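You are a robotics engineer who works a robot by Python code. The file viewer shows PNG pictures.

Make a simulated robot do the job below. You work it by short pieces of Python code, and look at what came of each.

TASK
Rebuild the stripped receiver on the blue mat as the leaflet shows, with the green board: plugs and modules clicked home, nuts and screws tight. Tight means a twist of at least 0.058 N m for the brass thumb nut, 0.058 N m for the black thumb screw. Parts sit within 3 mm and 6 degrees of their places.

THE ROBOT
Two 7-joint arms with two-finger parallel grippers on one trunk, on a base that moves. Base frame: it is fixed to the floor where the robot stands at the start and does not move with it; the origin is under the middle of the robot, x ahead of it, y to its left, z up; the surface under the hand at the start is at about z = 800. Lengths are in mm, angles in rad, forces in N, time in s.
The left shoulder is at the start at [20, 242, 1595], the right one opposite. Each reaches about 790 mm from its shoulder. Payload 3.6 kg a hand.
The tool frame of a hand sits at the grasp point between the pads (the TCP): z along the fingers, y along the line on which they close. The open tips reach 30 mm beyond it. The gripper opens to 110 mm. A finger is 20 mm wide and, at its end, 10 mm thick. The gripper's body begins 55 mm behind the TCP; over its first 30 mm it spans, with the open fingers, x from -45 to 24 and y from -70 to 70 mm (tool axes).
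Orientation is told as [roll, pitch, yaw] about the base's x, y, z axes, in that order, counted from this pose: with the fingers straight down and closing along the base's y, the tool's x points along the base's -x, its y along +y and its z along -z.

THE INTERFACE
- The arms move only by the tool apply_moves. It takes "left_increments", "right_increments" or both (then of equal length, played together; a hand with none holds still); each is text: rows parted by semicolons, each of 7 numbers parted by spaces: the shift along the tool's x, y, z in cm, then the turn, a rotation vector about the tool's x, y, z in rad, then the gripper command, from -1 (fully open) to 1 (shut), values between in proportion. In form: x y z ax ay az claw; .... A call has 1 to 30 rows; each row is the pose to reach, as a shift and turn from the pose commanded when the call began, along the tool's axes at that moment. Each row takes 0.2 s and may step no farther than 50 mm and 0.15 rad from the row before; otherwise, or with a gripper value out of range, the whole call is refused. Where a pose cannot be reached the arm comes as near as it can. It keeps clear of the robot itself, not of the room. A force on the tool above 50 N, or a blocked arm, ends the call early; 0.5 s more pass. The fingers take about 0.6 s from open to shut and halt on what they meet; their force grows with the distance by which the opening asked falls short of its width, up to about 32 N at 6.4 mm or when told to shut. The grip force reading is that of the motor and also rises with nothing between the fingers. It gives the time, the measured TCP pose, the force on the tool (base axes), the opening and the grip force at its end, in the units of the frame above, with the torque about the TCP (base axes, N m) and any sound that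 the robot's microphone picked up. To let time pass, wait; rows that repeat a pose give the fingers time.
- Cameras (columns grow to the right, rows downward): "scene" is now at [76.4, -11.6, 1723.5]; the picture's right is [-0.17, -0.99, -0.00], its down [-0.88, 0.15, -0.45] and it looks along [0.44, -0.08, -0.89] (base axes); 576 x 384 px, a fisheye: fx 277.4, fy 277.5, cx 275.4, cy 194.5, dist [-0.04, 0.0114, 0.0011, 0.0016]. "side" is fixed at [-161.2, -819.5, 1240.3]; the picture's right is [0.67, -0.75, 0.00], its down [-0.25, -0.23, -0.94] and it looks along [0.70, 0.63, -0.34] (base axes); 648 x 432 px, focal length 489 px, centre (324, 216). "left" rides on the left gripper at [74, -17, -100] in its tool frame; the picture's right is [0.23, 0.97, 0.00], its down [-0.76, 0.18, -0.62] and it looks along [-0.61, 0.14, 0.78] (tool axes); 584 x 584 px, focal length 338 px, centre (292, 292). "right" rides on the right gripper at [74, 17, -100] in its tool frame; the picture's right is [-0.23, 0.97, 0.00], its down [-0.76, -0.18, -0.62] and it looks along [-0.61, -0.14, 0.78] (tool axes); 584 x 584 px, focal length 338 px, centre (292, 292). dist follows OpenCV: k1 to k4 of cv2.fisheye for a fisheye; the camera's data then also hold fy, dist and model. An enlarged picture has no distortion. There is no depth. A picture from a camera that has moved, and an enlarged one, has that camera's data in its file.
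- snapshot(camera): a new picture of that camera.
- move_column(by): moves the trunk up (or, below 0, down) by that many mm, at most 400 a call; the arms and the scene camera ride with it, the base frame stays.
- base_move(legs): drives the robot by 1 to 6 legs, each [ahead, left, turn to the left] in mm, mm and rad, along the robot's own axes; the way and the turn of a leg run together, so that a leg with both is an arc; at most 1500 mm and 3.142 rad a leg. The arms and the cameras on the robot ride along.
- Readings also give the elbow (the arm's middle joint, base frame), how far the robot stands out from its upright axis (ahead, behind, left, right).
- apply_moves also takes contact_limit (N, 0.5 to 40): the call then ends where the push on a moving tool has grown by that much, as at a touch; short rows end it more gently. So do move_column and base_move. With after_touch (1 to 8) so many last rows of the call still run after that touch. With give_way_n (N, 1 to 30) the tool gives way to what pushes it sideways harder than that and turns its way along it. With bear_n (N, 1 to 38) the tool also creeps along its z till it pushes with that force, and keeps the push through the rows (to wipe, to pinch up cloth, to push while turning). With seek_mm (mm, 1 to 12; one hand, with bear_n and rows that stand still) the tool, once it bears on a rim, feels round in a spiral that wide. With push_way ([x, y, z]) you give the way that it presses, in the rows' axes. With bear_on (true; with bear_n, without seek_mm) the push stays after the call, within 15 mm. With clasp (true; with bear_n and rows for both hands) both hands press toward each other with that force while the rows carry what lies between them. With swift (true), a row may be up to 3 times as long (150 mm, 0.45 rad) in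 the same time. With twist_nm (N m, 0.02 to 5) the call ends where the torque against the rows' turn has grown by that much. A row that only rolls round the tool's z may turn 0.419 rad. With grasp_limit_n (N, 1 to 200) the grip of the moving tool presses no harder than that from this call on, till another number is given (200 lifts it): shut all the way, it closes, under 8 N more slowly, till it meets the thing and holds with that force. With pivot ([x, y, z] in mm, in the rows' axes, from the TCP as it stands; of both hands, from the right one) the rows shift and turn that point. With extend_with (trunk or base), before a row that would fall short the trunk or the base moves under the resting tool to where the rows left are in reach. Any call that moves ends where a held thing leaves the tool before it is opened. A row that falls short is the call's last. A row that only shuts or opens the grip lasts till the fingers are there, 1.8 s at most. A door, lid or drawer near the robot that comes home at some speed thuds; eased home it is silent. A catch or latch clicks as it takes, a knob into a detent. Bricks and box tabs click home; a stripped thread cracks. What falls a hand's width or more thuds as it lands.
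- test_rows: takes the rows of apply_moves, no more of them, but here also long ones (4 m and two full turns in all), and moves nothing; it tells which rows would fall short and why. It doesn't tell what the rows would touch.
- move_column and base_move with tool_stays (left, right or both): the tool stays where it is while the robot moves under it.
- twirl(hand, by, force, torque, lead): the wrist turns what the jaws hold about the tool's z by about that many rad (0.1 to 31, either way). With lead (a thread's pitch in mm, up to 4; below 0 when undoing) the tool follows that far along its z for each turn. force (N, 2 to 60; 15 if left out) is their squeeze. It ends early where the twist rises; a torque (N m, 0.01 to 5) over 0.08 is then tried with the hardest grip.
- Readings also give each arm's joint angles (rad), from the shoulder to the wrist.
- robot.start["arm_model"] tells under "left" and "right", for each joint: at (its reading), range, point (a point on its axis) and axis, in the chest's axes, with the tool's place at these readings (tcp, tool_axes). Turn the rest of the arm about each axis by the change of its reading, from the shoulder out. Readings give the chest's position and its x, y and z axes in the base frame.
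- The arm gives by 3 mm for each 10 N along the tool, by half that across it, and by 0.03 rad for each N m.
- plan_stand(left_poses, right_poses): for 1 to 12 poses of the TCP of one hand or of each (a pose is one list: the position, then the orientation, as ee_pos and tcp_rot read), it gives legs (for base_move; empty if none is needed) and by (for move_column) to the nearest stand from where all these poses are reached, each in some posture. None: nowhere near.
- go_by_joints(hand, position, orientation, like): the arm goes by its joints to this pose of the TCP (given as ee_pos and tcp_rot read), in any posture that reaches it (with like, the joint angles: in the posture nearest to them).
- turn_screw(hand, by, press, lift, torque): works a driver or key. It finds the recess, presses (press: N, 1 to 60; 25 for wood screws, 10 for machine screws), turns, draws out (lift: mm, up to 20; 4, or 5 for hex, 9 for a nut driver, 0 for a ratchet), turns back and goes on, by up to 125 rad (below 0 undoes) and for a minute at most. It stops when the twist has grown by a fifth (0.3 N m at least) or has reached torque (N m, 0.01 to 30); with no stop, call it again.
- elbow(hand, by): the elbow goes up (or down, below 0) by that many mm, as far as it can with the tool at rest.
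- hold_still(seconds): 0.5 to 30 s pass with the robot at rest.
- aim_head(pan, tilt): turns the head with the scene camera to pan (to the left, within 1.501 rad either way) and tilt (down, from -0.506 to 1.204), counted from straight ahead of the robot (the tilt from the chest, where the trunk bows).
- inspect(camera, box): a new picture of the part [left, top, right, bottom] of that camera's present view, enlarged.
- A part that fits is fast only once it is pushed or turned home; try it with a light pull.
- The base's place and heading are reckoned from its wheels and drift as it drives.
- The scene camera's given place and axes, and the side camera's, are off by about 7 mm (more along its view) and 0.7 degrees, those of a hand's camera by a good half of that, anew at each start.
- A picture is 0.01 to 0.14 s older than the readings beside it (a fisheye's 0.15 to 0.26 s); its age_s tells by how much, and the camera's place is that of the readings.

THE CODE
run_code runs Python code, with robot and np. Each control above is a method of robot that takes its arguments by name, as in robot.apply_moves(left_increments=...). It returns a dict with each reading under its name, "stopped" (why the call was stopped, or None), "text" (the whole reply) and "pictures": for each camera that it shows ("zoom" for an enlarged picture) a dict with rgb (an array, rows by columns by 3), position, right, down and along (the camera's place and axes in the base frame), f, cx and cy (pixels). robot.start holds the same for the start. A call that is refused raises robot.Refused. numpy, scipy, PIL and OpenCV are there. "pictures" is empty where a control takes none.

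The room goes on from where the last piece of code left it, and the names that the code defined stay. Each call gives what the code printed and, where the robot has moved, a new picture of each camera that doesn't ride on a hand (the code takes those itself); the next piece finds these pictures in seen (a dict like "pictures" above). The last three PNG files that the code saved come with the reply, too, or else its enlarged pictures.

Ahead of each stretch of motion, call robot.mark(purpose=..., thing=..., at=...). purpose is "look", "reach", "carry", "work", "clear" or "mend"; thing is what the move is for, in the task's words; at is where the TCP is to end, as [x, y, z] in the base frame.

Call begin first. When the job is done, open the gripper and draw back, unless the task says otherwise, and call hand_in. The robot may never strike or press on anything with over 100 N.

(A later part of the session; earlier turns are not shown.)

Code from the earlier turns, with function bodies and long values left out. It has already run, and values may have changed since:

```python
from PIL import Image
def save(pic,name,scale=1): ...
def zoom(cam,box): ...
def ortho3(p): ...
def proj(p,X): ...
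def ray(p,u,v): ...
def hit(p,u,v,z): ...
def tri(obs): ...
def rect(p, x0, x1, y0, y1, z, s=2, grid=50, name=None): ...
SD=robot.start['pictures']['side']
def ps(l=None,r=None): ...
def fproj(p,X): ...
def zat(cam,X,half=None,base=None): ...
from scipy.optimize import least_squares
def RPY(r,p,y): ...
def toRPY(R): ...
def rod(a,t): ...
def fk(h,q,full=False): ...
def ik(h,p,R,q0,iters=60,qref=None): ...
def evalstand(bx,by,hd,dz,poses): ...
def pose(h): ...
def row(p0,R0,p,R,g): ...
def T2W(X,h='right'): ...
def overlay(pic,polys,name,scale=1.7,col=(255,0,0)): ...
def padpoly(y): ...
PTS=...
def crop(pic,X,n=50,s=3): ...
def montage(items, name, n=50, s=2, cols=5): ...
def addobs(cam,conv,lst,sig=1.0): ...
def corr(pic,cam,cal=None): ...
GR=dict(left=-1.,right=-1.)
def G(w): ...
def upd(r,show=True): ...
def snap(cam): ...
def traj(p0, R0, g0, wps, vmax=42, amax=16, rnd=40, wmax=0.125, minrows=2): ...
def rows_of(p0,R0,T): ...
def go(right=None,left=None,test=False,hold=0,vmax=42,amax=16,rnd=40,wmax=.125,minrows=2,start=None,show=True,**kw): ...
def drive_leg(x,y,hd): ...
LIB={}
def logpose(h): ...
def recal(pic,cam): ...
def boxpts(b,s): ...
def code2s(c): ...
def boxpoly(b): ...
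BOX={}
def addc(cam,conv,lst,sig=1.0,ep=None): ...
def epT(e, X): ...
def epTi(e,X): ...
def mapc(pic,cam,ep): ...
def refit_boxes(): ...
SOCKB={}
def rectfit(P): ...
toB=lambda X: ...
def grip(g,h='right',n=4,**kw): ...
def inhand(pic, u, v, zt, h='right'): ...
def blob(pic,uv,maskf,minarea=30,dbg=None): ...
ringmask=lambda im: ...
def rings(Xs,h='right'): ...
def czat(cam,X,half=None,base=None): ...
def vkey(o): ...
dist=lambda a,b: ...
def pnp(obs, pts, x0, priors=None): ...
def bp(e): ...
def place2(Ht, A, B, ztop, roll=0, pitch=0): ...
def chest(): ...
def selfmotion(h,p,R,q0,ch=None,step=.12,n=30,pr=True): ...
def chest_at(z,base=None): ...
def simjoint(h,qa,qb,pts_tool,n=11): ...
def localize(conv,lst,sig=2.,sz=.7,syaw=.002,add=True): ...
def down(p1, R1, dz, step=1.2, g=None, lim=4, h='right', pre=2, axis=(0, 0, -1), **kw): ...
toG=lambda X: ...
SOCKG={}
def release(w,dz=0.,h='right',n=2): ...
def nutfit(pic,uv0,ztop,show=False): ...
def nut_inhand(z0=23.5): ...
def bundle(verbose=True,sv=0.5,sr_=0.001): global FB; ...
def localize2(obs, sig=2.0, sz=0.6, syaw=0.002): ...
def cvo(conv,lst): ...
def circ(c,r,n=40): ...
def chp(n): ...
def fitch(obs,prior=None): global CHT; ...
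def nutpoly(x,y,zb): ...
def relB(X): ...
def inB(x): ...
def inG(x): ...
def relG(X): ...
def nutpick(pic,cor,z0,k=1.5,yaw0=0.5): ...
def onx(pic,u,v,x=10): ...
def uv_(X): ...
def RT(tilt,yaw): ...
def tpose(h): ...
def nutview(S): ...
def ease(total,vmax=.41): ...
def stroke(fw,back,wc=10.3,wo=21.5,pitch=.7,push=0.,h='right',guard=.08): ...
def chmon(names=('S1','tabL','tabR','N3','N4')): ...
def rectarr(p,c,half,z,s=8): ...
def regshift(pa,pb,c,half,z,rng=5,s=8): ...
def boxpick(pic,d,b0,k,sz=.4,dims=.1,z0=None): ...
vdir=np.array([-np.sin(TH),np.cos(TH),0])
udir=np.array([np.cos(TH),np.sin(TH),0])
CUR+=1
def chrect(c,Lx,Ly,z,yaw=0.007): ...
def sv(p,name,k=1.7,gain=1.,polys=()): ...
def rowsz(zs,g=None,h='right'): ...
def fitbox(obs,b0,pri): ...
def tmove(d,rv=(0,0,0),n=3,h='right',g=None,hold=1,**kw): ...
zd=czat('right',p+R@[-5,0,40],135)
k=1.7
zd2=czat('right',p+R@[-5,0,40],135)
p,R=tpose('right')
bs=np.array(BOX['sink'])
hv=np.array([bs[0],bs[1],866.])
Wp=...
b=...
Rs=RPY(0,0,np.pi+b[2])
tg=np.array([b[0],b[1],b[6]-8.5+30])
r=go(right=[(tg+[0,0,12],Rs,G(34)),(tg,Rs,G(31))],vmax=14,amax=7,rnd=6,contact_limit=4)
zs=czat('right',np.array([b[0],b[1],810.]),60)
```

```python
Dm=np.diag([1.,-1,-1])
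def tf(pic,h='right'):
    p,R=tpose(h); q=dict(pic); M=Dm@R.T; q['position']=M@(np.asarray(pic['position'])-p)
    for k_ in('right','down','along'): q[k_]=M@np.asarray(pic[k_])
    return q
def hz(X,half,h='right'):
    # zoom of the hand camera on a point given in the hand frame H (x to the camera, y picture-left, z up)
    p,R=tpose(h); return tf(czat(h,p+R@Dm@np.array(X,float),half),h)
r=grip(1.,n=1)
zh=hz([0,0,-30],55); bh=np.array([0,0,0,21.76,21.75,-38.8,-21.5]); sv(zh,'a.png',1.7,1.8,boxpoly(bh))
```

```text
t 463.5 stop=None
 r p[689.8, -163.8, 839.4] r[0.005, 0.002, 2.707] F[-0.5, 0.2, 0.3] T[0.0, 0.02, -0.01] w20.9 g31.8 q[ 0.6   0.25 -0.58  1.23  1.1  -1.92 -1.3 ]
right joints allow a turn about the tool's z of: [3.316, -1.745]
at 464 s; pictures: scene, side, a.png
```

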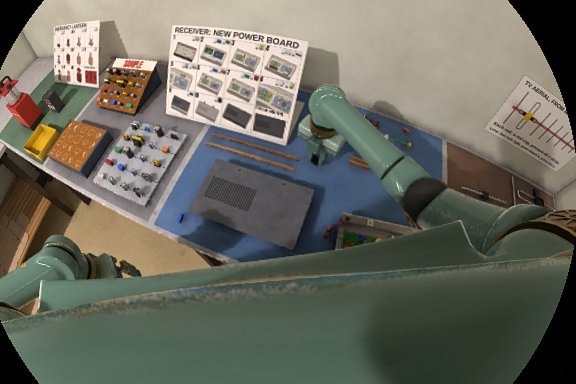

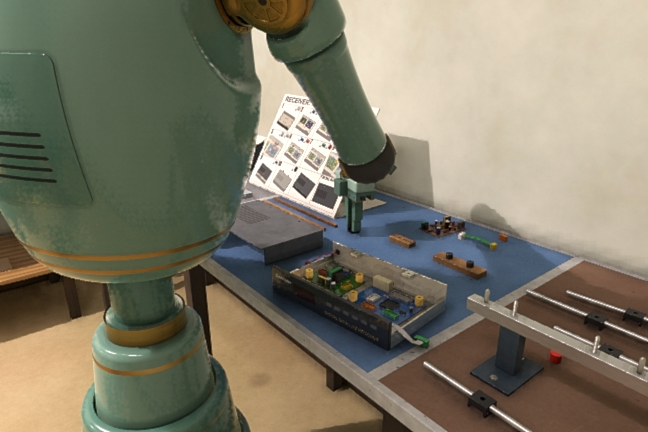

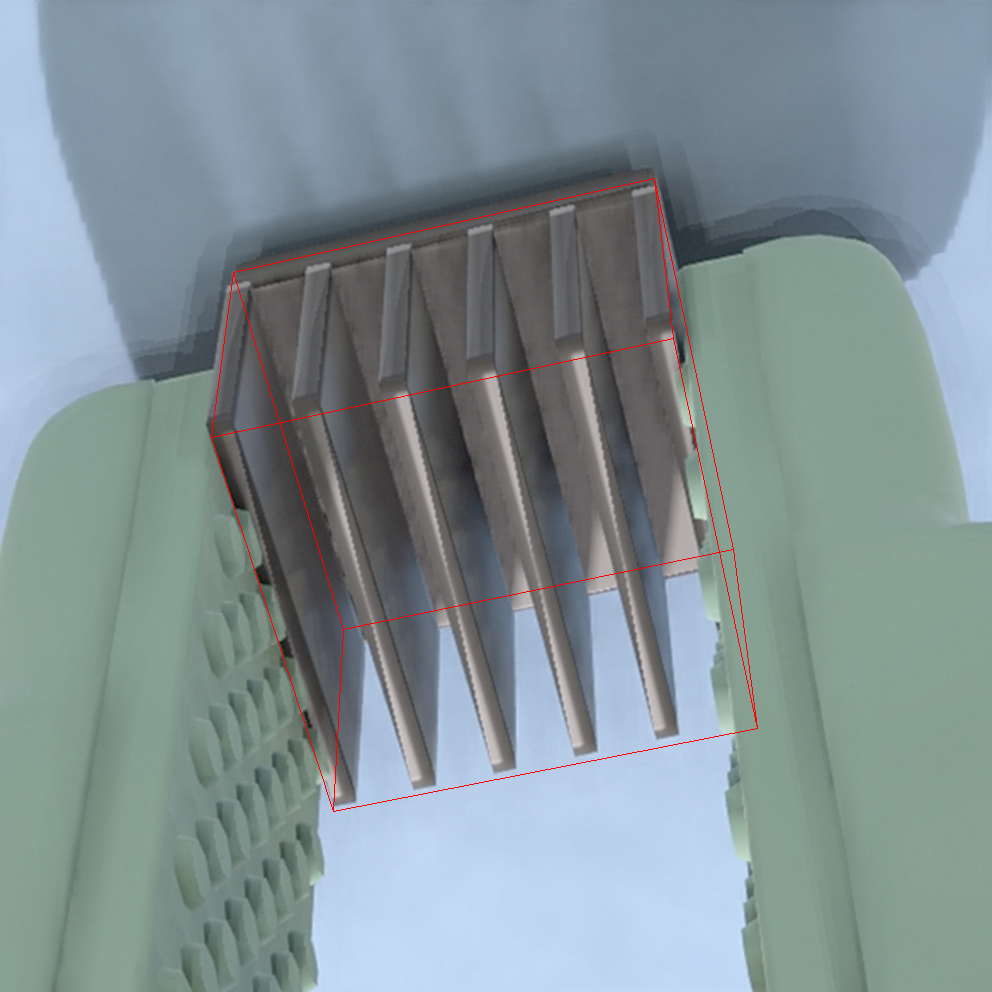

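```python
bh=boxpick(zh,{'BLB':(232,263),'BRB':(652,168),'BLT':(207,427),'FLT':(334,806)},bh,1.7,sz=1.)
print(SOCKB,SOCKG)
DR=np.array([0.6,1.8,0]); sk=chp(inB([-4.4,-10.1,5]))+DR; print(sk, np.arctan2(*(chp(inB([1,0,0]))-chp(inB([0,0,0])))[:2][::-1]))
p,R=tpose('right'); Rk=RPY(0,0,np.pi-0.056); th=sk+[-bh[0],0,38.8+5]
robot.mark(purpose='carry',thing='heat sink',at=[float(x) for x in sk+[0,0,34]])
Wp=[(p+[0,0,25],R,None),(p+[-25,-25,68],R,None),(np.array([th[0]+25,th[1]+25,912.]),Rk,None),(th+[0,0,28],Rk,None),(th,Rk,None)]
go(right=Wp,test=True,rnd=20)
r=go(right=Wp,rnd=20)
zh=hz([2,0,-38],55); sv(zh,'a.png',1.7,1.8,boxpoly(bh))
```

```text
box [  0.678  -0.083   0.004  21.796  21.729 -38.519 -21.211] res [-0.5  0.2  0.2 -0.3  0.6  0.5 -0.3 -0.5  0.4 -0.2  0.1  0.3]
{'orange': array([-31.851,  11.201,   5.   ]), 'green': array([-25.919, -28.863,   5.   ]), 'sink': array([ -4.406, -10.083,   5.   ]), 'white': array([-6.45 , 22.082,  5.   ]), 'tuner': array([29.184, -8.228,  5.   ])} {'red': array([ 3.229, 31.77 ,  5.   ]), 'yellow': array([ -8.26 , -38.407,   5.   ]), 'fuse': array([26.399,  4.498,  5.   ])}
[ 445.756 -431.784  820.9  ] -0.0632433469050606
13 rows: every row is in reach
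t 466.6 stop=None
 r p[442.9, -430.8, 863.4] r[0.001, 0.007, 3.082] F[0.8, -0.2, -0.1] T[0.0, -0.01, -0.02] w20.9 g31.8 q[-0.74  0.66  0.16  2.29  1.1  -1.74 -1.87]
right joints allow a turn about the tool's z of: [2.618, -1.571]
  r cam-pose [ 442.56 -430.89  864.93] [0.001 0.005 3.082] err [-2.52  0.89  0.23]
at 467 s; pictures: scene, side, a.png
```

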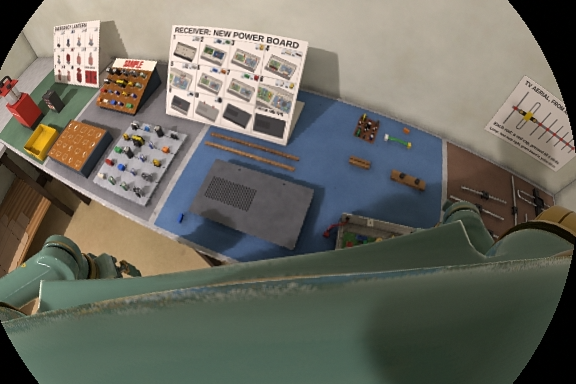

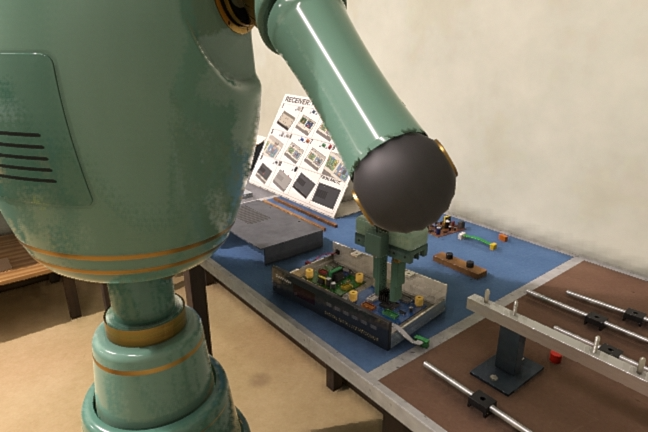

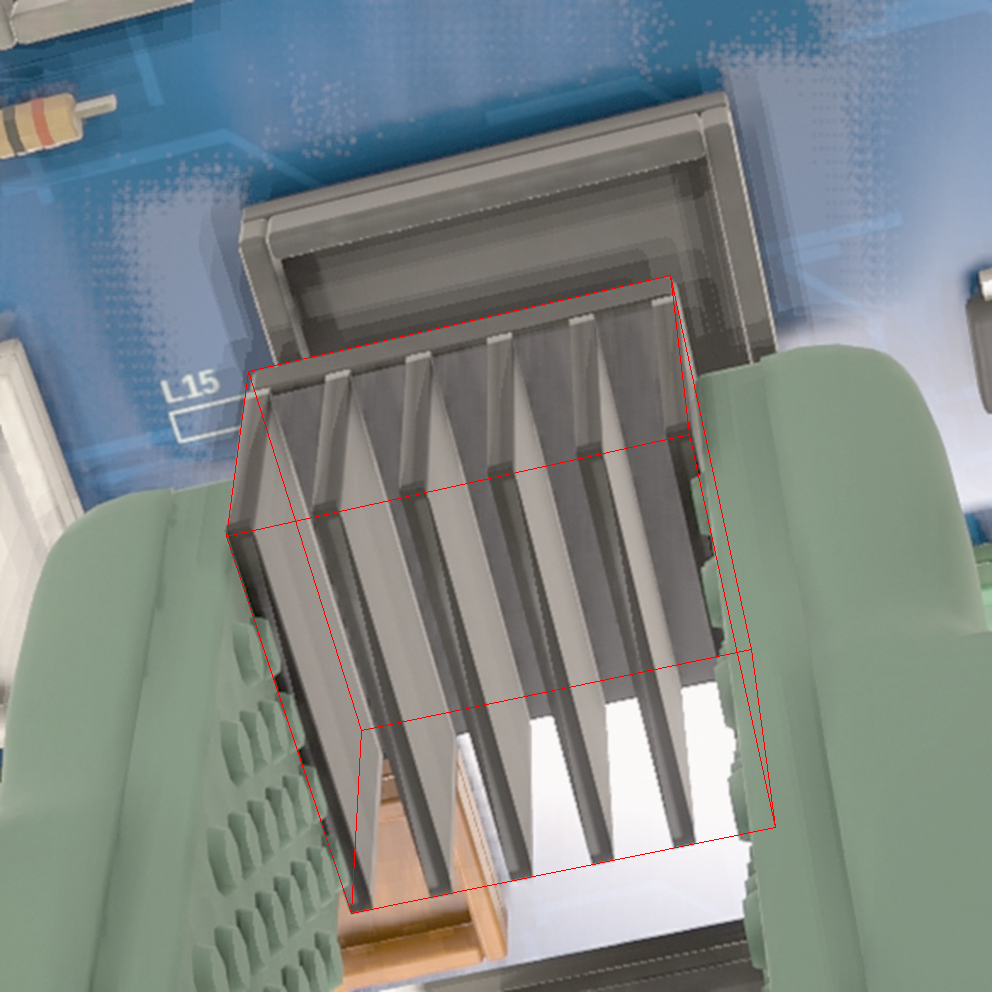

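```python
k=1.7
def sockfit(pic,L,Rr,zs,Lx,k=1.7,lab=''):
    for z in zs:
        A=hit(pic,L[0]/k,L[1]/k,z);B=hit(pic,Rr[0]/k,Rr[1]/k,z); d=A-B; yaw=np.arctan2(-d[0],d[1]); c=(A+B)/2-np.array([np.cos(yaw),np.sin(yaw),0])*Lx/2
        print(lab,'z',z,'centre',c[:2].round(2),'yaw %.3f width %.2f'%(yaw,np.linalg.norm(d)))
sockfit(zh,(281,259),(705,156),(-42,-43,-44),22.3,lab='inner')
sockfit(zh,(239,236),(729,116),(-42,-43,-44),25.5,lab='outer')
p,R=tpose('right'); zs_=czat('side',sk+[0,0,6],14,base=SD); sv(zs_,'a.png',1.7,1.8)
```

```text
inner z -42 centre [ 4.51 -2.88] yaw 0.014 width 21.84
inner z -43 centre [ 4.11 -2.79] yaw 0.014 width 21.99
inner z -44 centre [ 3.71 -2.7 ] yaw 0.014 width 22.13
outer z -42 centre [ 4.59 -2.81] yaw 0.014 width 25.08
outer z -43 centre [ 4.2  -2.72] yaw 0.014 width 25.25
outer z -44 centre [ 3.81 -2.63] yaw 0.014 width 25.42
at 467 s; pictures: a.png
```

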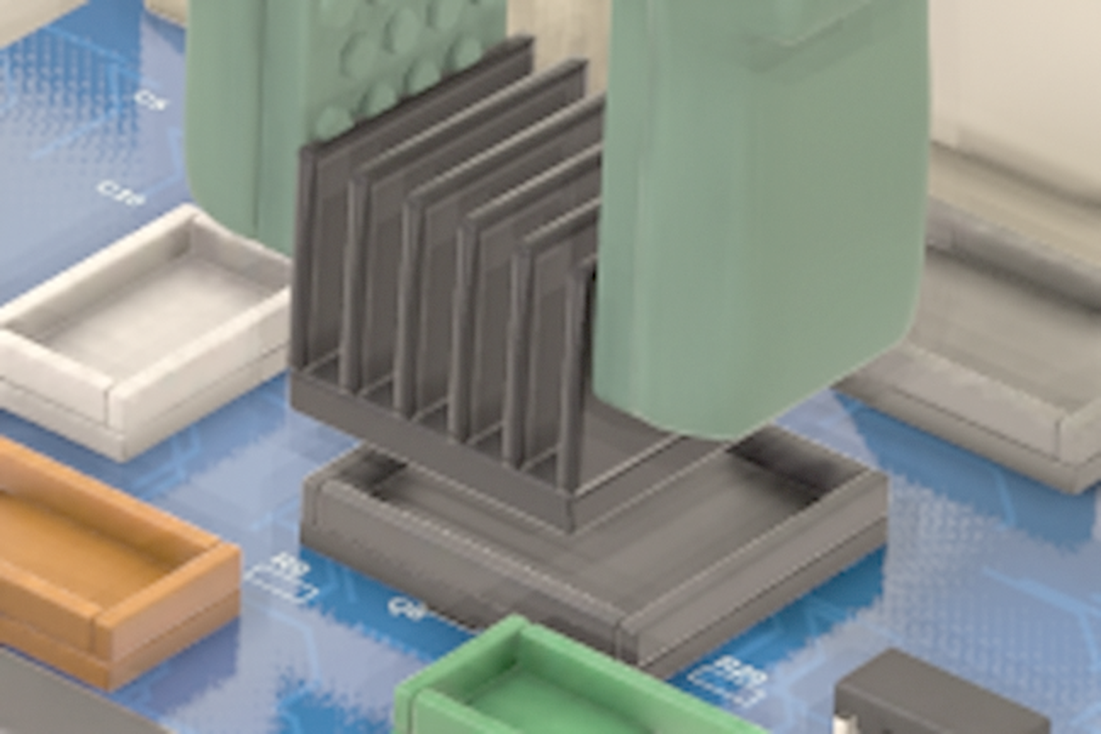

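```python
def align(bh,sock,hobs,sobs=None,pobs=None,z0=None,zs=1.2,k=1.7):
    # bh: part box in hand frame; sock=(outerLx,outerLy,wall); hobs=(pic,{code:(u,v)}) socket corners in hand picture, code e.g. 'BLo','BLi'
    # sobs=(sidepic,{code:(u,v)}) socket corners in side picture, pobs={boxcode:(u,v)} part corners in the side picture
    def sp(x,c):
        w=sock[2] if c[2]=='i' else 0; s=code2s(c[:2]+'T')
        return rod([0,0,1],x[3])@[s[0]*(sock[0]/2-w),s[1]*(sock[1]/2-w),0]+x[:3]
    sd=tf(sobs[0]) if sobs else None
    def res(x):
        r=[(proj(hobs[0],sp(x,c))-np.array(uv)/k)/1.5 for c,uv in hobs[1].items()]
        if sobs:
            r+=[(proj(sd,sp(x,c))+x[4:6]-np.array(uv)/k)/1.5 for c,uv in sobs[1].items()]
            r+=[(proj(sd,boxpts(bh,code2s(c)))+x[4:6]-np.array(uv)/k)/1.5 for c,uv in pobs.items()]
        return np.r_[np.concatenate(r),(x[2]-z0)/zs,x[4:6]/1e3]
    s=least_squares(res,np.array([bh[0],bh[1],z0,0,0,0.])); x=s.x
    d=x[:3]-[bh[0],bh[1],bh[5]]; print('socket',x[:4].round(3),'offset H',d.round(2),'dyaw %.3f'%(x[3]-bh[2]),'res',s.fun[:-2].round(1))
    return d,x[3]-bh[2]
d,dy_=align(bh,(25.5,25.5,1.65),(zh,{'BLi':(281,259),'BRi':(705,156),'BLo':(239,236),'BRo':(729,116)}),(zs_,{'FRo':(634,630),'FLo':(302,483),'BRo':(887,482)}),{'FRB':(570,533),'FLB':(292,407)},z0=-43.3)
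```

```text
socket [  3.66   -2.492 -44.252   0.005] offset H [ 2.98 -2.41 -5.73] dyaw 0.001 res [-1.  -0.5 -0.4  0.8 -0.3 -0.4  0.4  1.2  0.6  2.4  0.  -0.   1.3 -1.8  0.1  0.4 -2.1 -1.  -0.8]
at 467 s; pictures: none, as the robot has not moved
```

```python
r=tmove([3.05,2.45,4.2],[0,0,-0.003],n=2,hold=0,contact_limit=3)
zh=hz([2,0,-38],55); sv(zh,'a.png',1.7,1.8,boxpoly(bh)); zs_=czat('side',sk+[0,0,6],14,base=SD); sv(zs_,'b.png',1.7,1.8)
```

```text
t 467.3 stop=None
 r p[446.6, -434.1, 860.7] r[-0.001, 0.007, 3.081] F[-0.4, 0.0, -0.7] T[0.0, -0.02, 0.01] w20.9 g31.7 q[-0.73  0.66  0.15  2.27  1.1  -1.72 -1.89]
right joints allow a turn about the tool's z of: [2.618, -1.571]
at 467 s; pictures: scene, side, a.png, b.png
```

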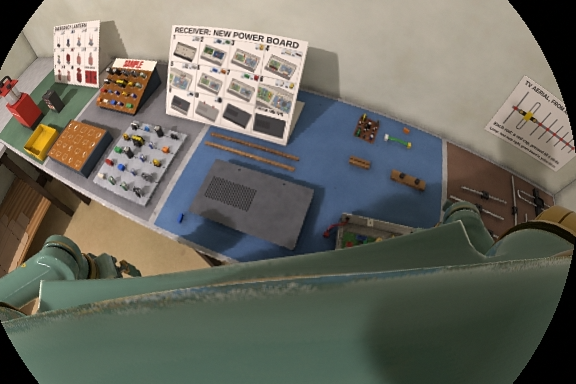

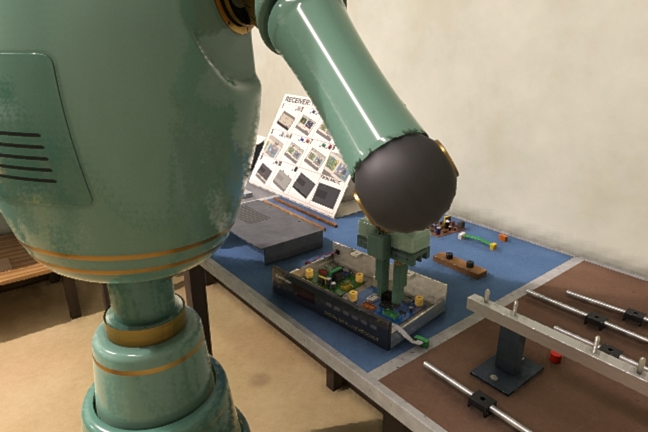

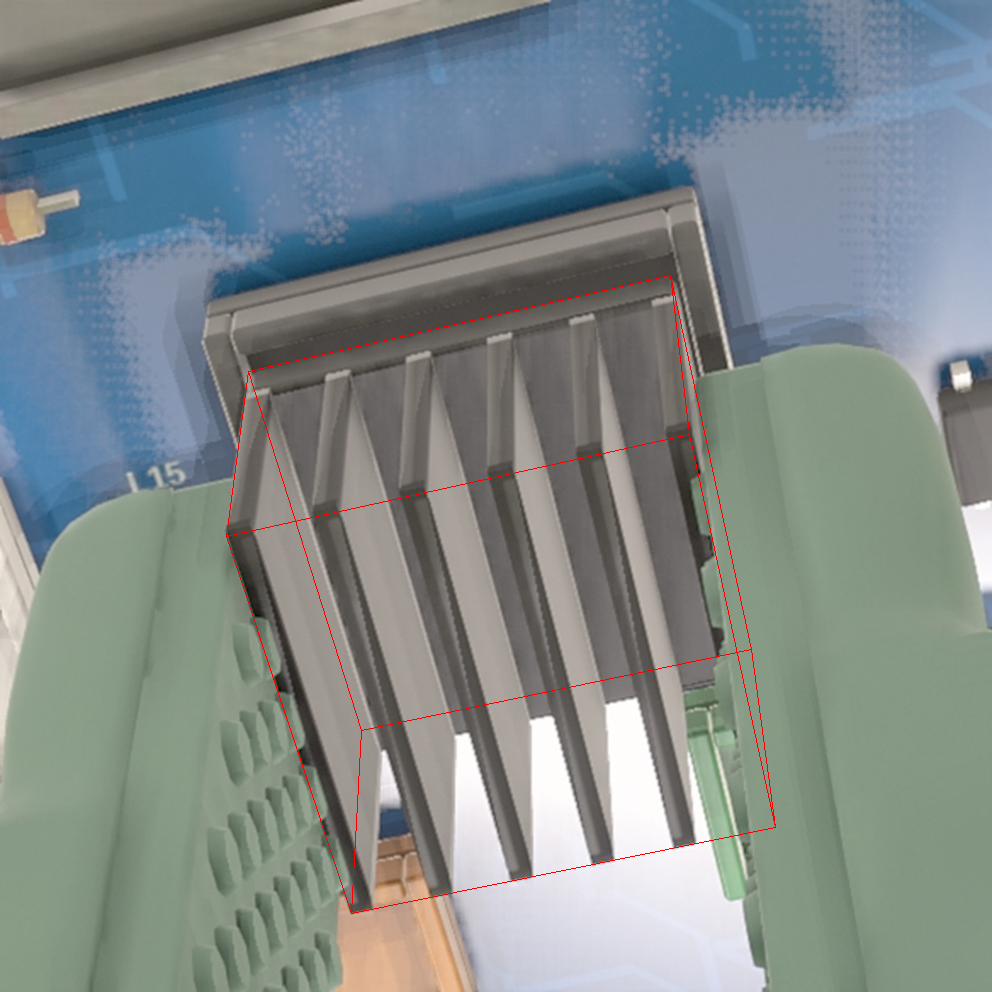

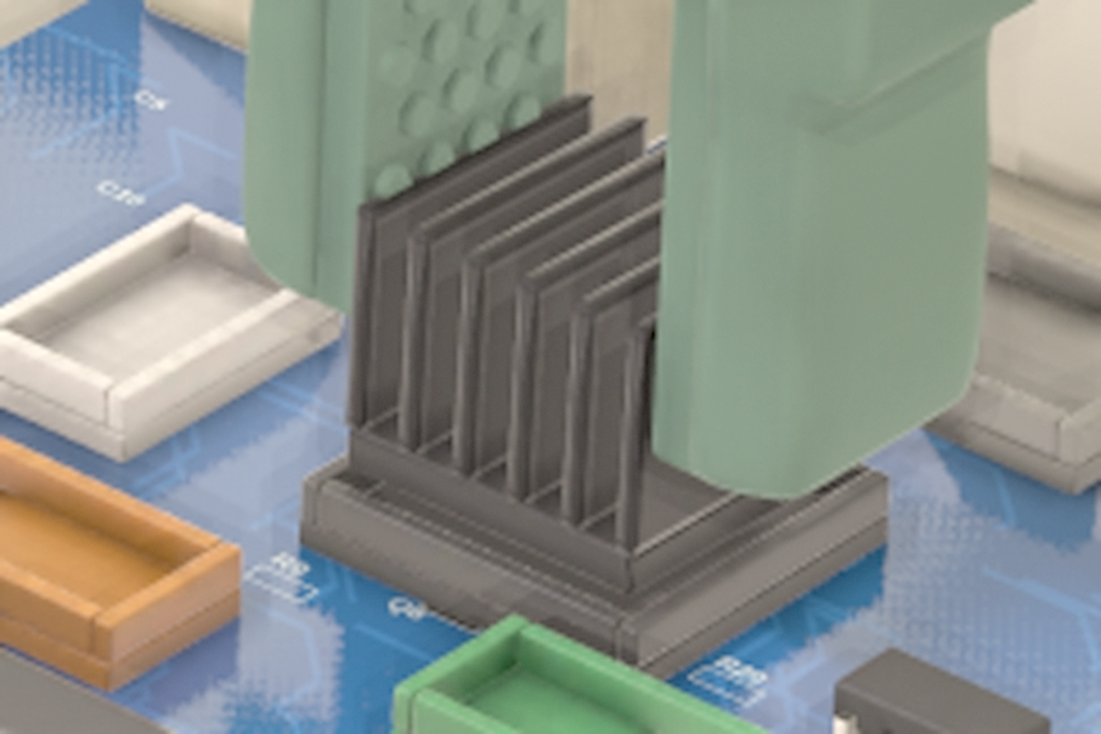

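```python
d,dy_=align(bh,(25.5,25.5,1.65),(zh,{'BLi':(246,355),'BRi':(674,251),'BLo':(202,332),'BRo':(698,211)}),(zs_,{'FRo':(634,630),'FLo':(302,483),'BRo':(887,482)}),{'FRB':(629,592),'FLB':(350,468)},z0=-40.2)
def insert(d,depth=4.5,lim=6,step=.8,h='right',dyaw=0.):
    assert abs(d[0])<1.2 and abs(d[1])<1.2
    tot=-d[2]+depth+lim*.3; n=int(np.ceil(tot/step))
    rows=['%.4f %.4f %.4f 0 0 %.4f %.4f'%(d[0]/10,-d[1]/10,tot*i/n/10,-dyaw,GR[h]) for i in range(0 if np.hypot(d[0],d[1])>.25 else 1,n+1)]
    p0,_=tpose(h); r=robot.apply_moves(**{h+'_increments':'; '.join(rows)},contact_limit=lim); upd(r); print('  moved',(tpose(h)[0]-p0).round(2)); return r
r=insert(d,lim=8)
zh=hz([2,0,-38],55); sv(zh,'a.png',1.7,1.8,boxpoly(bh)); zs_=czat('side',sk+[0,0,6],14,base=SD); sv(zs_,'b.png',1.7,1.8)
```

```text
socket [  0.923  -0.093 -39.951   0.006] offset H [ 0.24 -0.01 -1.43] dyaw 0.002 res [-1.1 -0.8 -0.9  1.2  0.2 -0.6 -0.1  1.8  1.   2.6  0.2 -0.   1.6 -1.6 -0.3  0.8 -2.5 -1.8  0.2]
t 469.2 stop=stopped in row 7 (right hand): the force on the tool changed by as much as was asked; the commanded pose now lies on the row's line, as far along as the tool got
 r p[444.8, -432.8, 857.9] r[0.003, 0.012, 3.082] F[-1.9, -3.6, 1.0] T[-0.02, -0.2, 0.0] w20.8 g32.6 q[-0.73  0.66  0.14  2.26  1.07 -1.71 -1.89]
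right joints allow a turn about the tool's z of: [2.618, -1.571] | heard: snap | stopped in row 7 (right hand): the force on the tool changed by as much as was asked; the commanded pose now lies on the row's line, as far along as the tool got
  moved [ 0.56  0.36 -3.87]
at 469 s; pictures: scene, side, a.png, b.png
```

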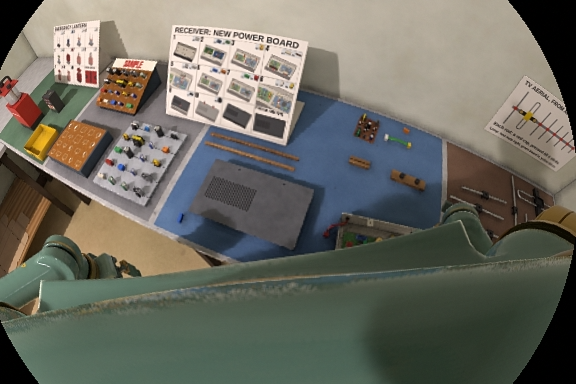

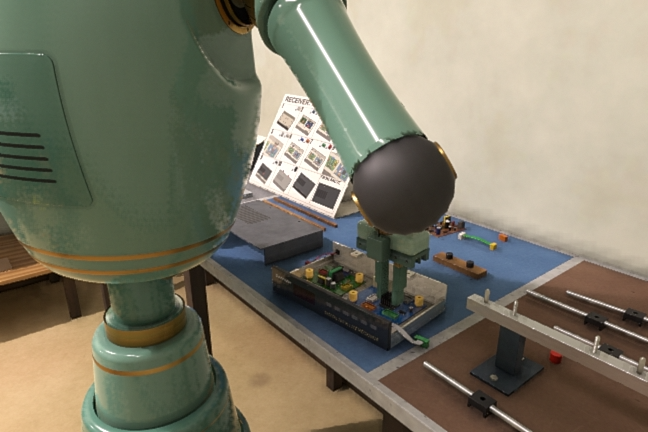

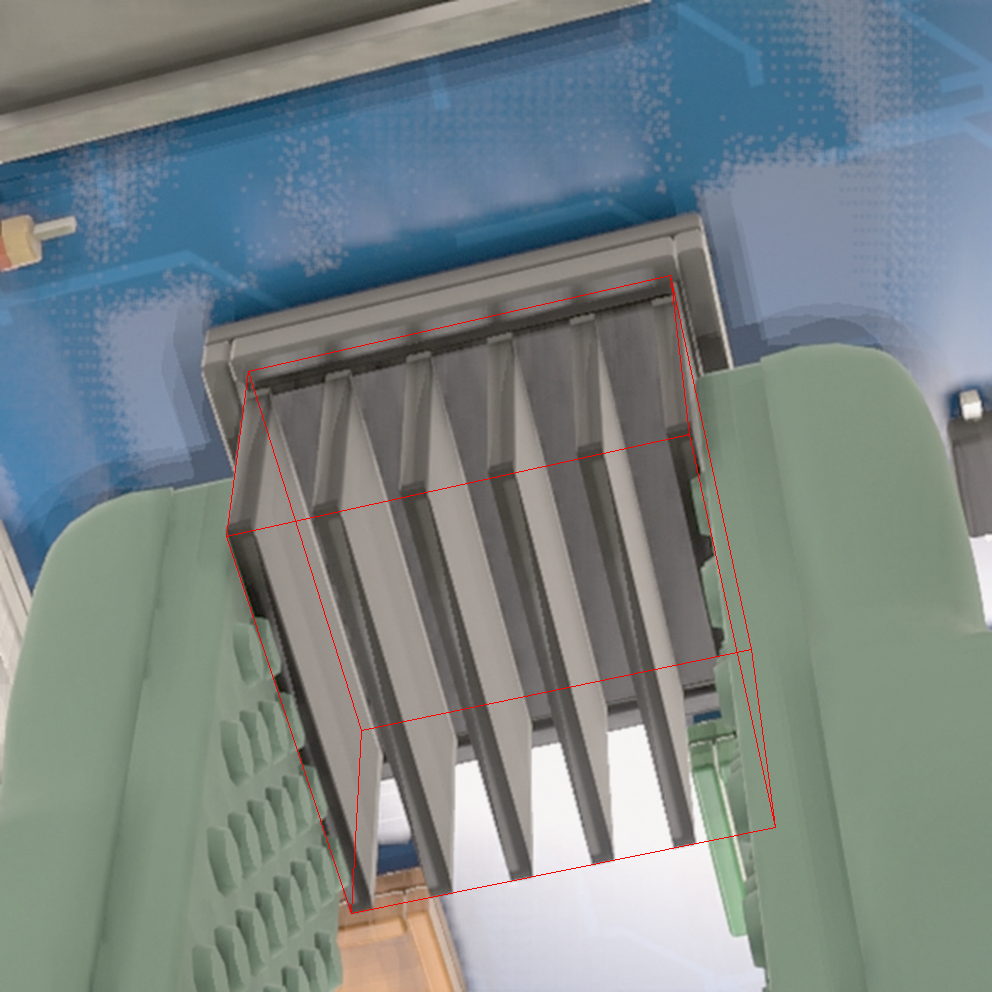

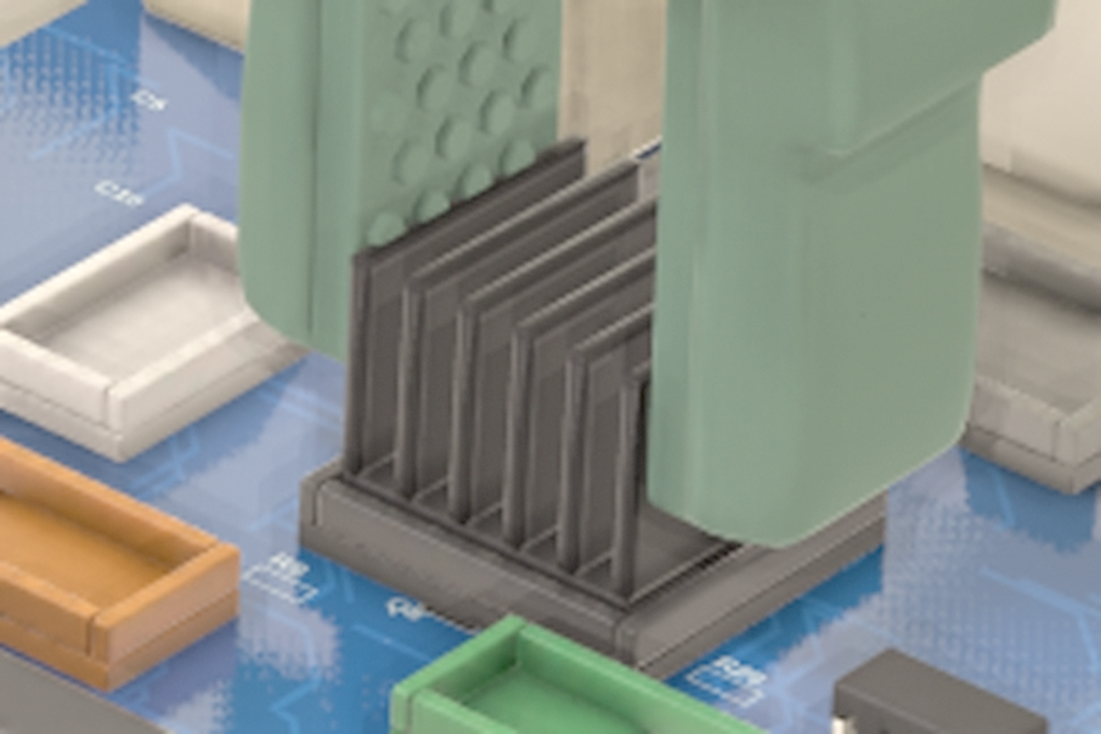

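```python
def checkpull(mm=1.2,h='right'):
    r=robot.apply_moves(**{h+'_increments':rowsz([-mm/2,-mm,-mm,-mm],h=h)}); upd(r); print('  mean force',r.get(h+'_mean force')); return r
p,R=tpose('right'); robot.mark(purpose='work',thing='heat sink',at=[float(x) for x in p])
r=checkpull(1.3)
zs2=czat('side',sk+[0,0,6],14,base=SD); sv(zs2,'b.png',1.7,1.8)
```

```text
t 470.0 stop=None
 r p[444.9, -432.9, 857.9] r[-0.001, 0.009, 3.079] F[-0.7, -3.9, -1.3] T[-0.08, -0.29, 0.01] w20.8 g32.2 q[-0.73  0.66  0.14  2.26  1.08 -1.71 -1.9 ]
right joints allow a turn about the tool's z of: [2.618, -1.571]
  mean force [-0.65, -2.99, -2.08]
at 470 s; pictures: scene, side, b.png
```

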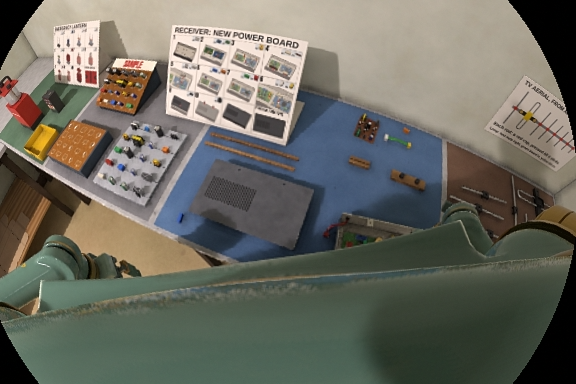

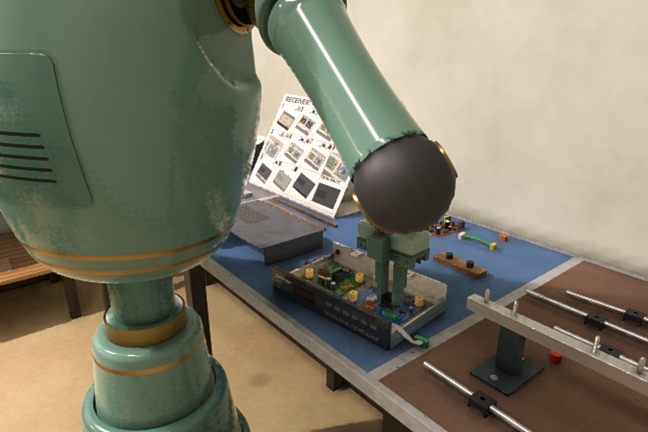

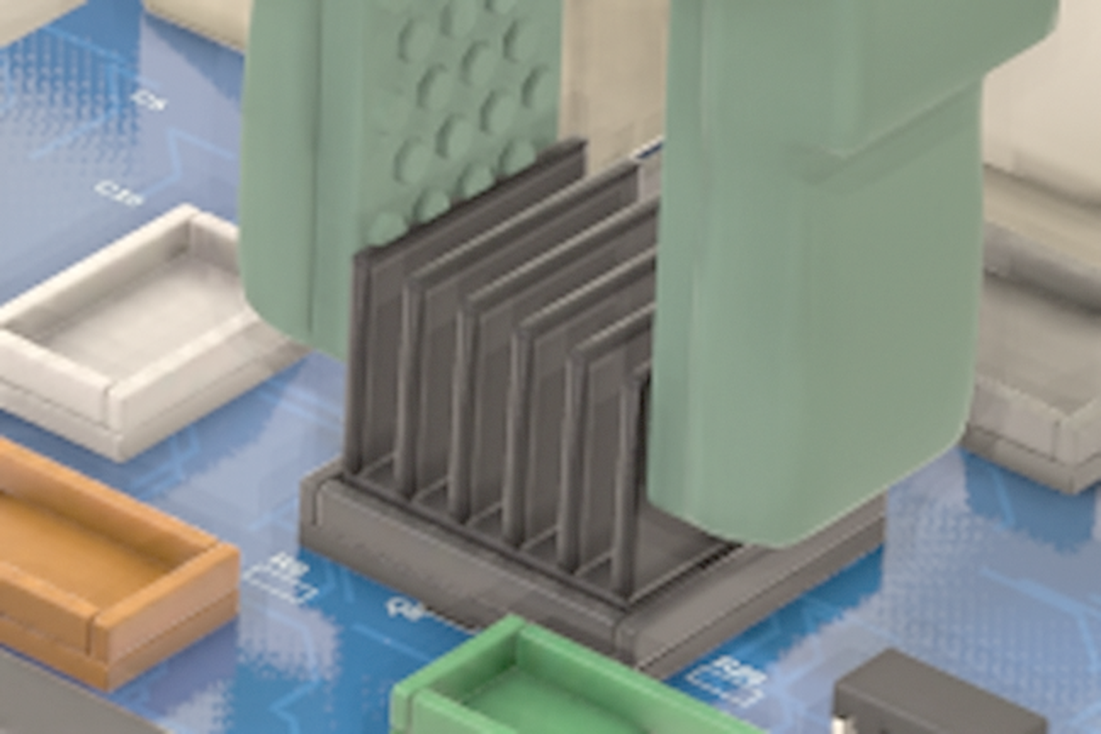

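```python
def XY(u,v,z): return udir*u+vdir*v+[0,0,z]
print(uv_(XY(965,220,810)),XY(965,220,810))
sv(LIB['sd_tuner'],'a.png',1.5); sv(LIB['sd_leaf'],'b.png',1.5); sv(LIB['sc_tuner'],'c.png',1.5)
print(LIB['sc_tuner']['position'],[k for k in PTS], {k:np.round(v,1) for k,v in BOX.items()})
```

```text
[965. 220. 810.] [988.029  58.509 810.   ]
[  68.069  -11.509 1723.089] ['nutA', 'nutB', 'nutC', 'nutD', 'P1', 'P3', 'P4', 'P2', 'tabL', 'tabR', 'gh1', 'gh2', 'bh1', 'bh2', 'cvL', 'cvR', 'S1', 'S2', 'S3', 'S4'] {'block': array([ 840. , -531.6,   -0.5,   11.2,   35. ,  802.8,  822.1]), 'orange': array([ 874.2, -452.3,   -0.5,    8.3,   19.4,  800.9,  813. ]), 'white': array([ 823.7, -376.8,   -0.1,   17.3,    8.7,  800.8,  812.9]), 'yellow': array([ 812.8, -455.8,   -0.1,   14.1,    8.2,  801.2,  813. ]), 'beige': array([ 820.5, -156.9,   -0.2,   25.8,   49.2,  800.9,  814. ]), 'sink': array([ 689.2, -164.4,   -0.4,   21.8,   21.7,  801. ,  818.3]), 'rplug': array([ 475.9, -197.4,   -0. ,    8.3,   12.1,  801. ,  813.4]), 'gplug': array([ 417. , -509.5,   -0. ,    7.4,   21.6,  801.1,  813.4]), 'fuse': array([455.3, 149.2,  -0. ,  23.2,   7.4, 801.1, 813.3])}
at 470 s; pictures: a.png, b.png, c.png
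```

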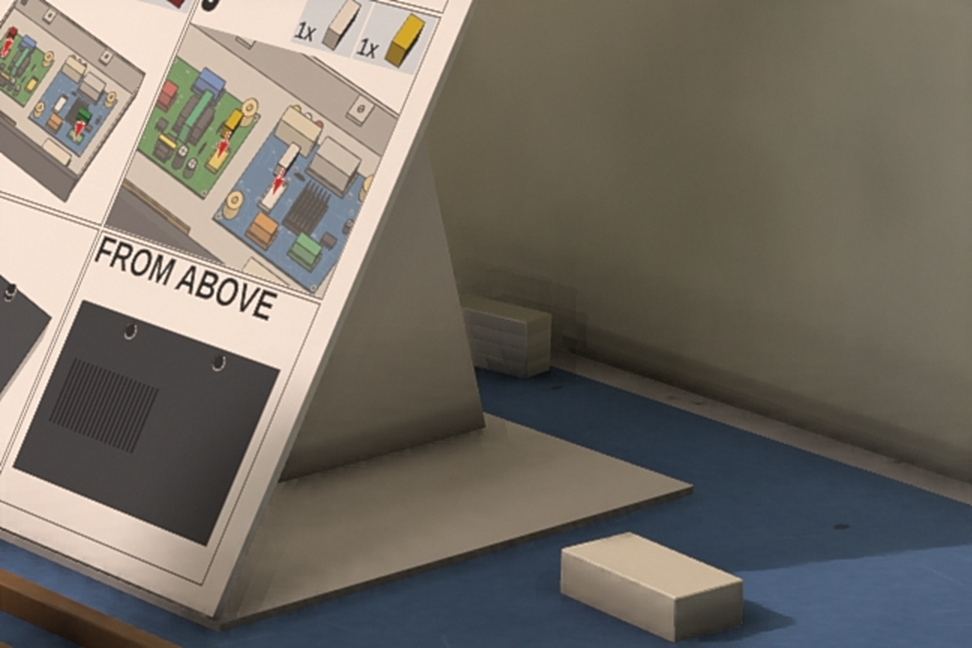

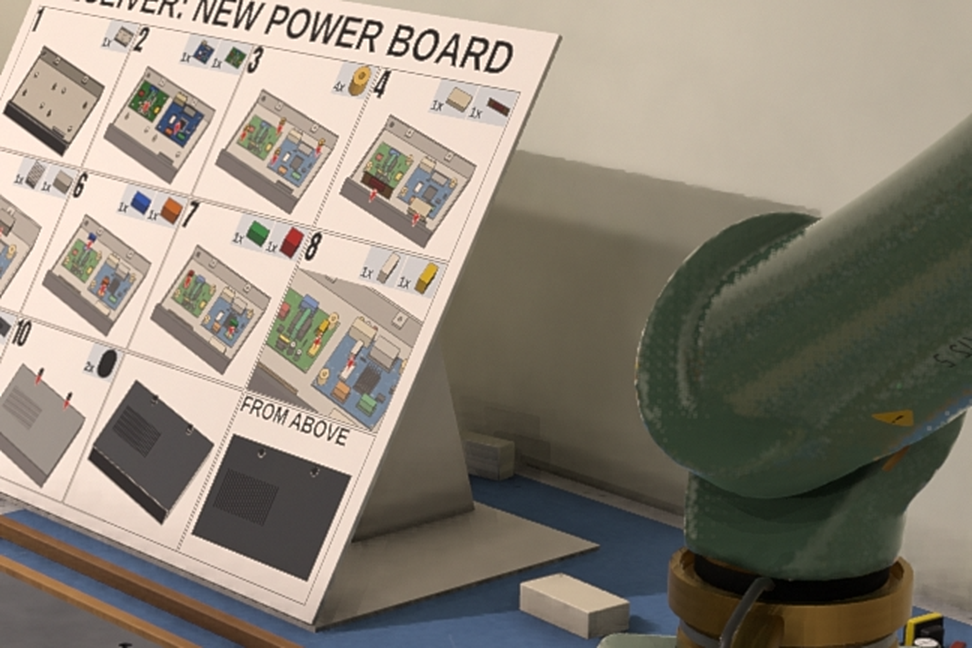

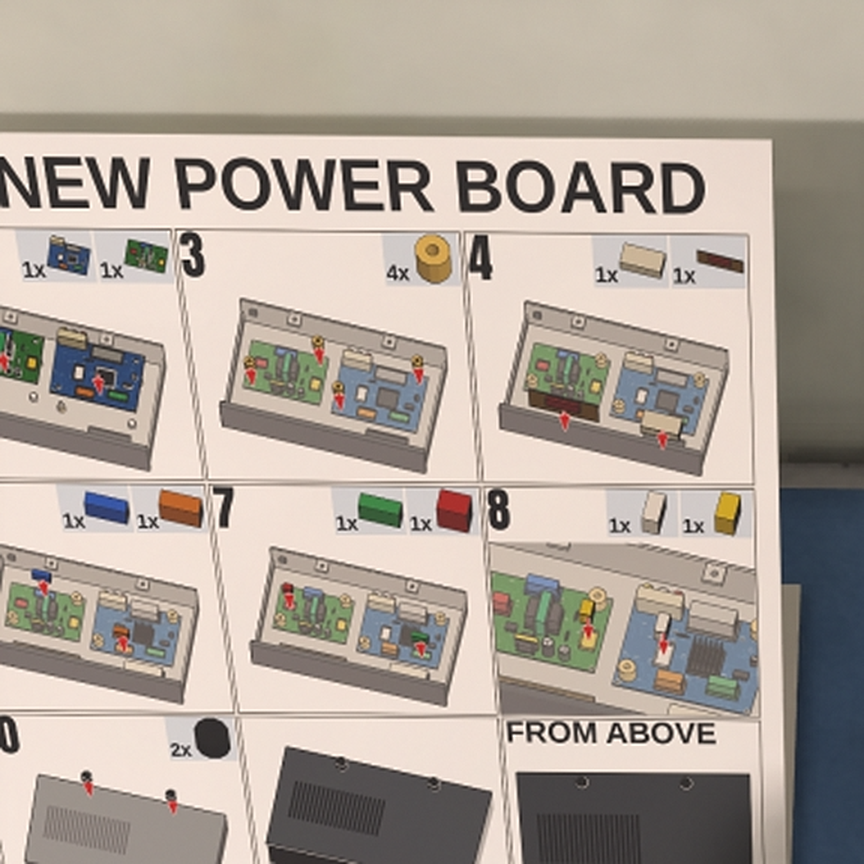

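```python
zt_=czat('side',XY(960,205,812),18,base=SD); sv(zt_,'a.png',1.7,1.7)
zl_=czat('side',XY(900,100,920),75,base=SD); sv(zl_,'b.png',1.7,1.2)
zs0=LIB['sd_tuner']
for nm,u,v in [('tFRB',527,376),('tBRB',550,371),('strut foot',484,427),('plate corner',692,490),('plate front',222,629),('plate back',490,414),('wall foot',640,372),('wall foot2',970,478),('mat edge',640,388)]:
    print(nm,uv_(hit(zs0,u/1.5,v/1.5,800.7 if 'plate' not in nm else 802)))
```

```text
tFRB [958.8 160.1 800.7]
tBRB [968.5 159.2 800.7]
strut foot [910.4 129.7 800.7]
plate corner [914.   41.2 802. ]
plate front [725.8  41.3 802. ]
plate back [918.4 135.4 802. ]
wall foot [990.7 139.3 800.7]
wall foot2 [991.1  -3.1 800.7]
mat edge [978.2 126.9 800.7]
at 470 s; pictures: a.png, b.png
```

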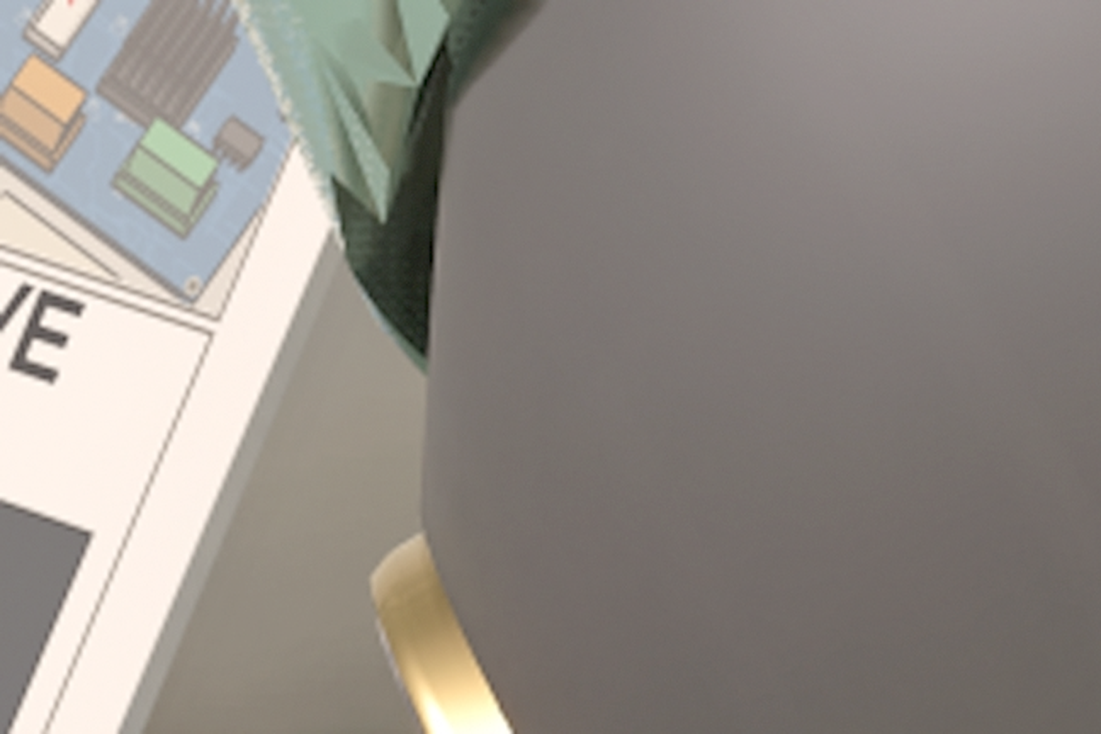

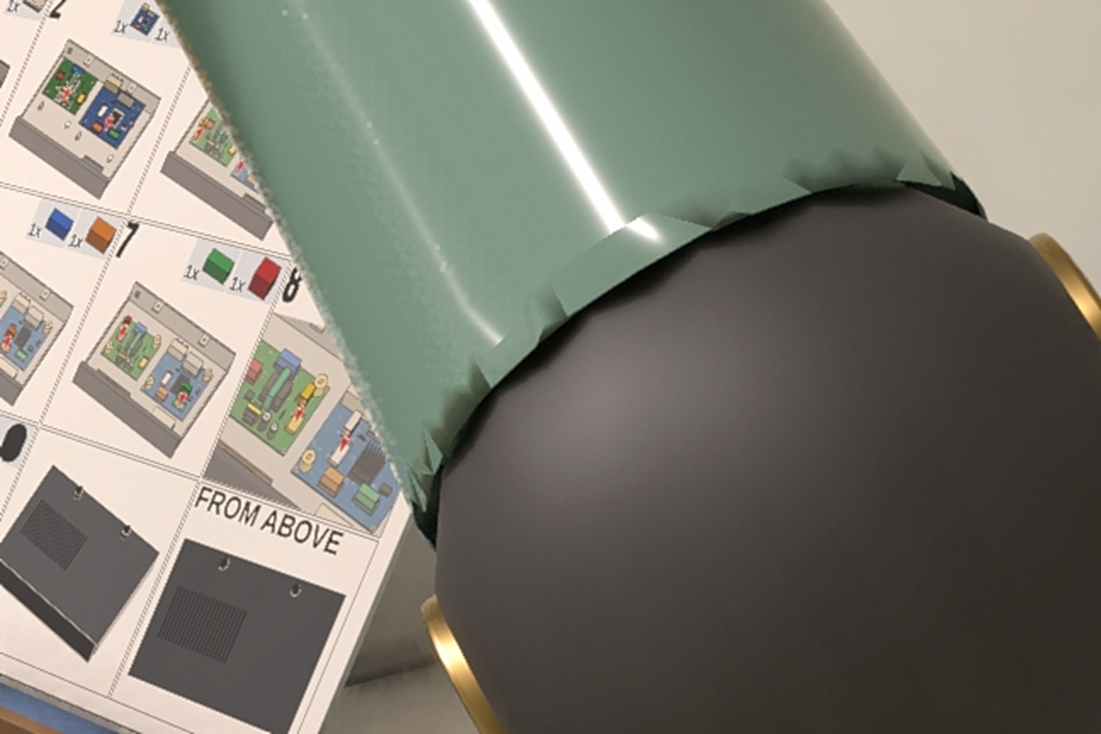

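```python
def hitv(pic,u,v,vv):
    o,d=ray(pic,u,v); return o+d*(vv-o@vdir)/(d@vdir)
def hitu(pic,u,v,uu):
    o,d=ray(pic,u,v); return o+d*(uu-o@udir)/(d@udir)
for vv in (124,129.7):
    print('strut',vv,uv_(hitv(zs0,484/1.5,427/1.5,vv)),uv_(hitv(zs0,430/1.5,150/1.5,vv)),uv_(hitv(zs0,280/1.5,480/1.5,vv)))
sl=LIB['sd_leaf']
print('leaf top',uv_(hitv(sl,556/1.5,34/1.5,42)),uv_(hitv(sl,561/1.5,37/1.5,42)),'bottom',uv_(hitv(sl,308/1.5,626/1.5,42)),uv_(hitv(sl,316/1.5,628/1.5,42)))
print('tuner top',uv_(hitv(zs0,529/1.5,321/1.5,160)),uv_(hitv(zs0,551/1.5,314/1.5,160)),uv_(hitu(zs0,463/1.5,306/1.5,958.8)))
I=Image.fromarray(np.clip(255*(zs0['rgb']/255.)**.55,0,255).astype(np.uint8)).crop((280,160,440,300)).resize((1120,980),Image.LANCZOS); I.save('a.png')
zw=zoom('scene',[285,60,365,140]); sv(mapc(zw,'scene',CUR),'b.png',1.6)
```

```text
strut 124 [904.9 124.  803.3] [879.  124.  898.3] [819.  124.  804.2]
strut 129.7 [910.4 129.7 800.7] [884.3 129.7 896.3] [824.  129.7 801.6]
leaf top [ 872.1   42.  1065.3] [ 875.5   42.  1063.6] bottom [722.3  42.  806.3] [727.2  42.  804.1]
tuner top [958.8 160.  819.8] [968.9 160.  820.2] [958.8 191.7 817.7]
at 470 s; pictures: a.png, b.png
```

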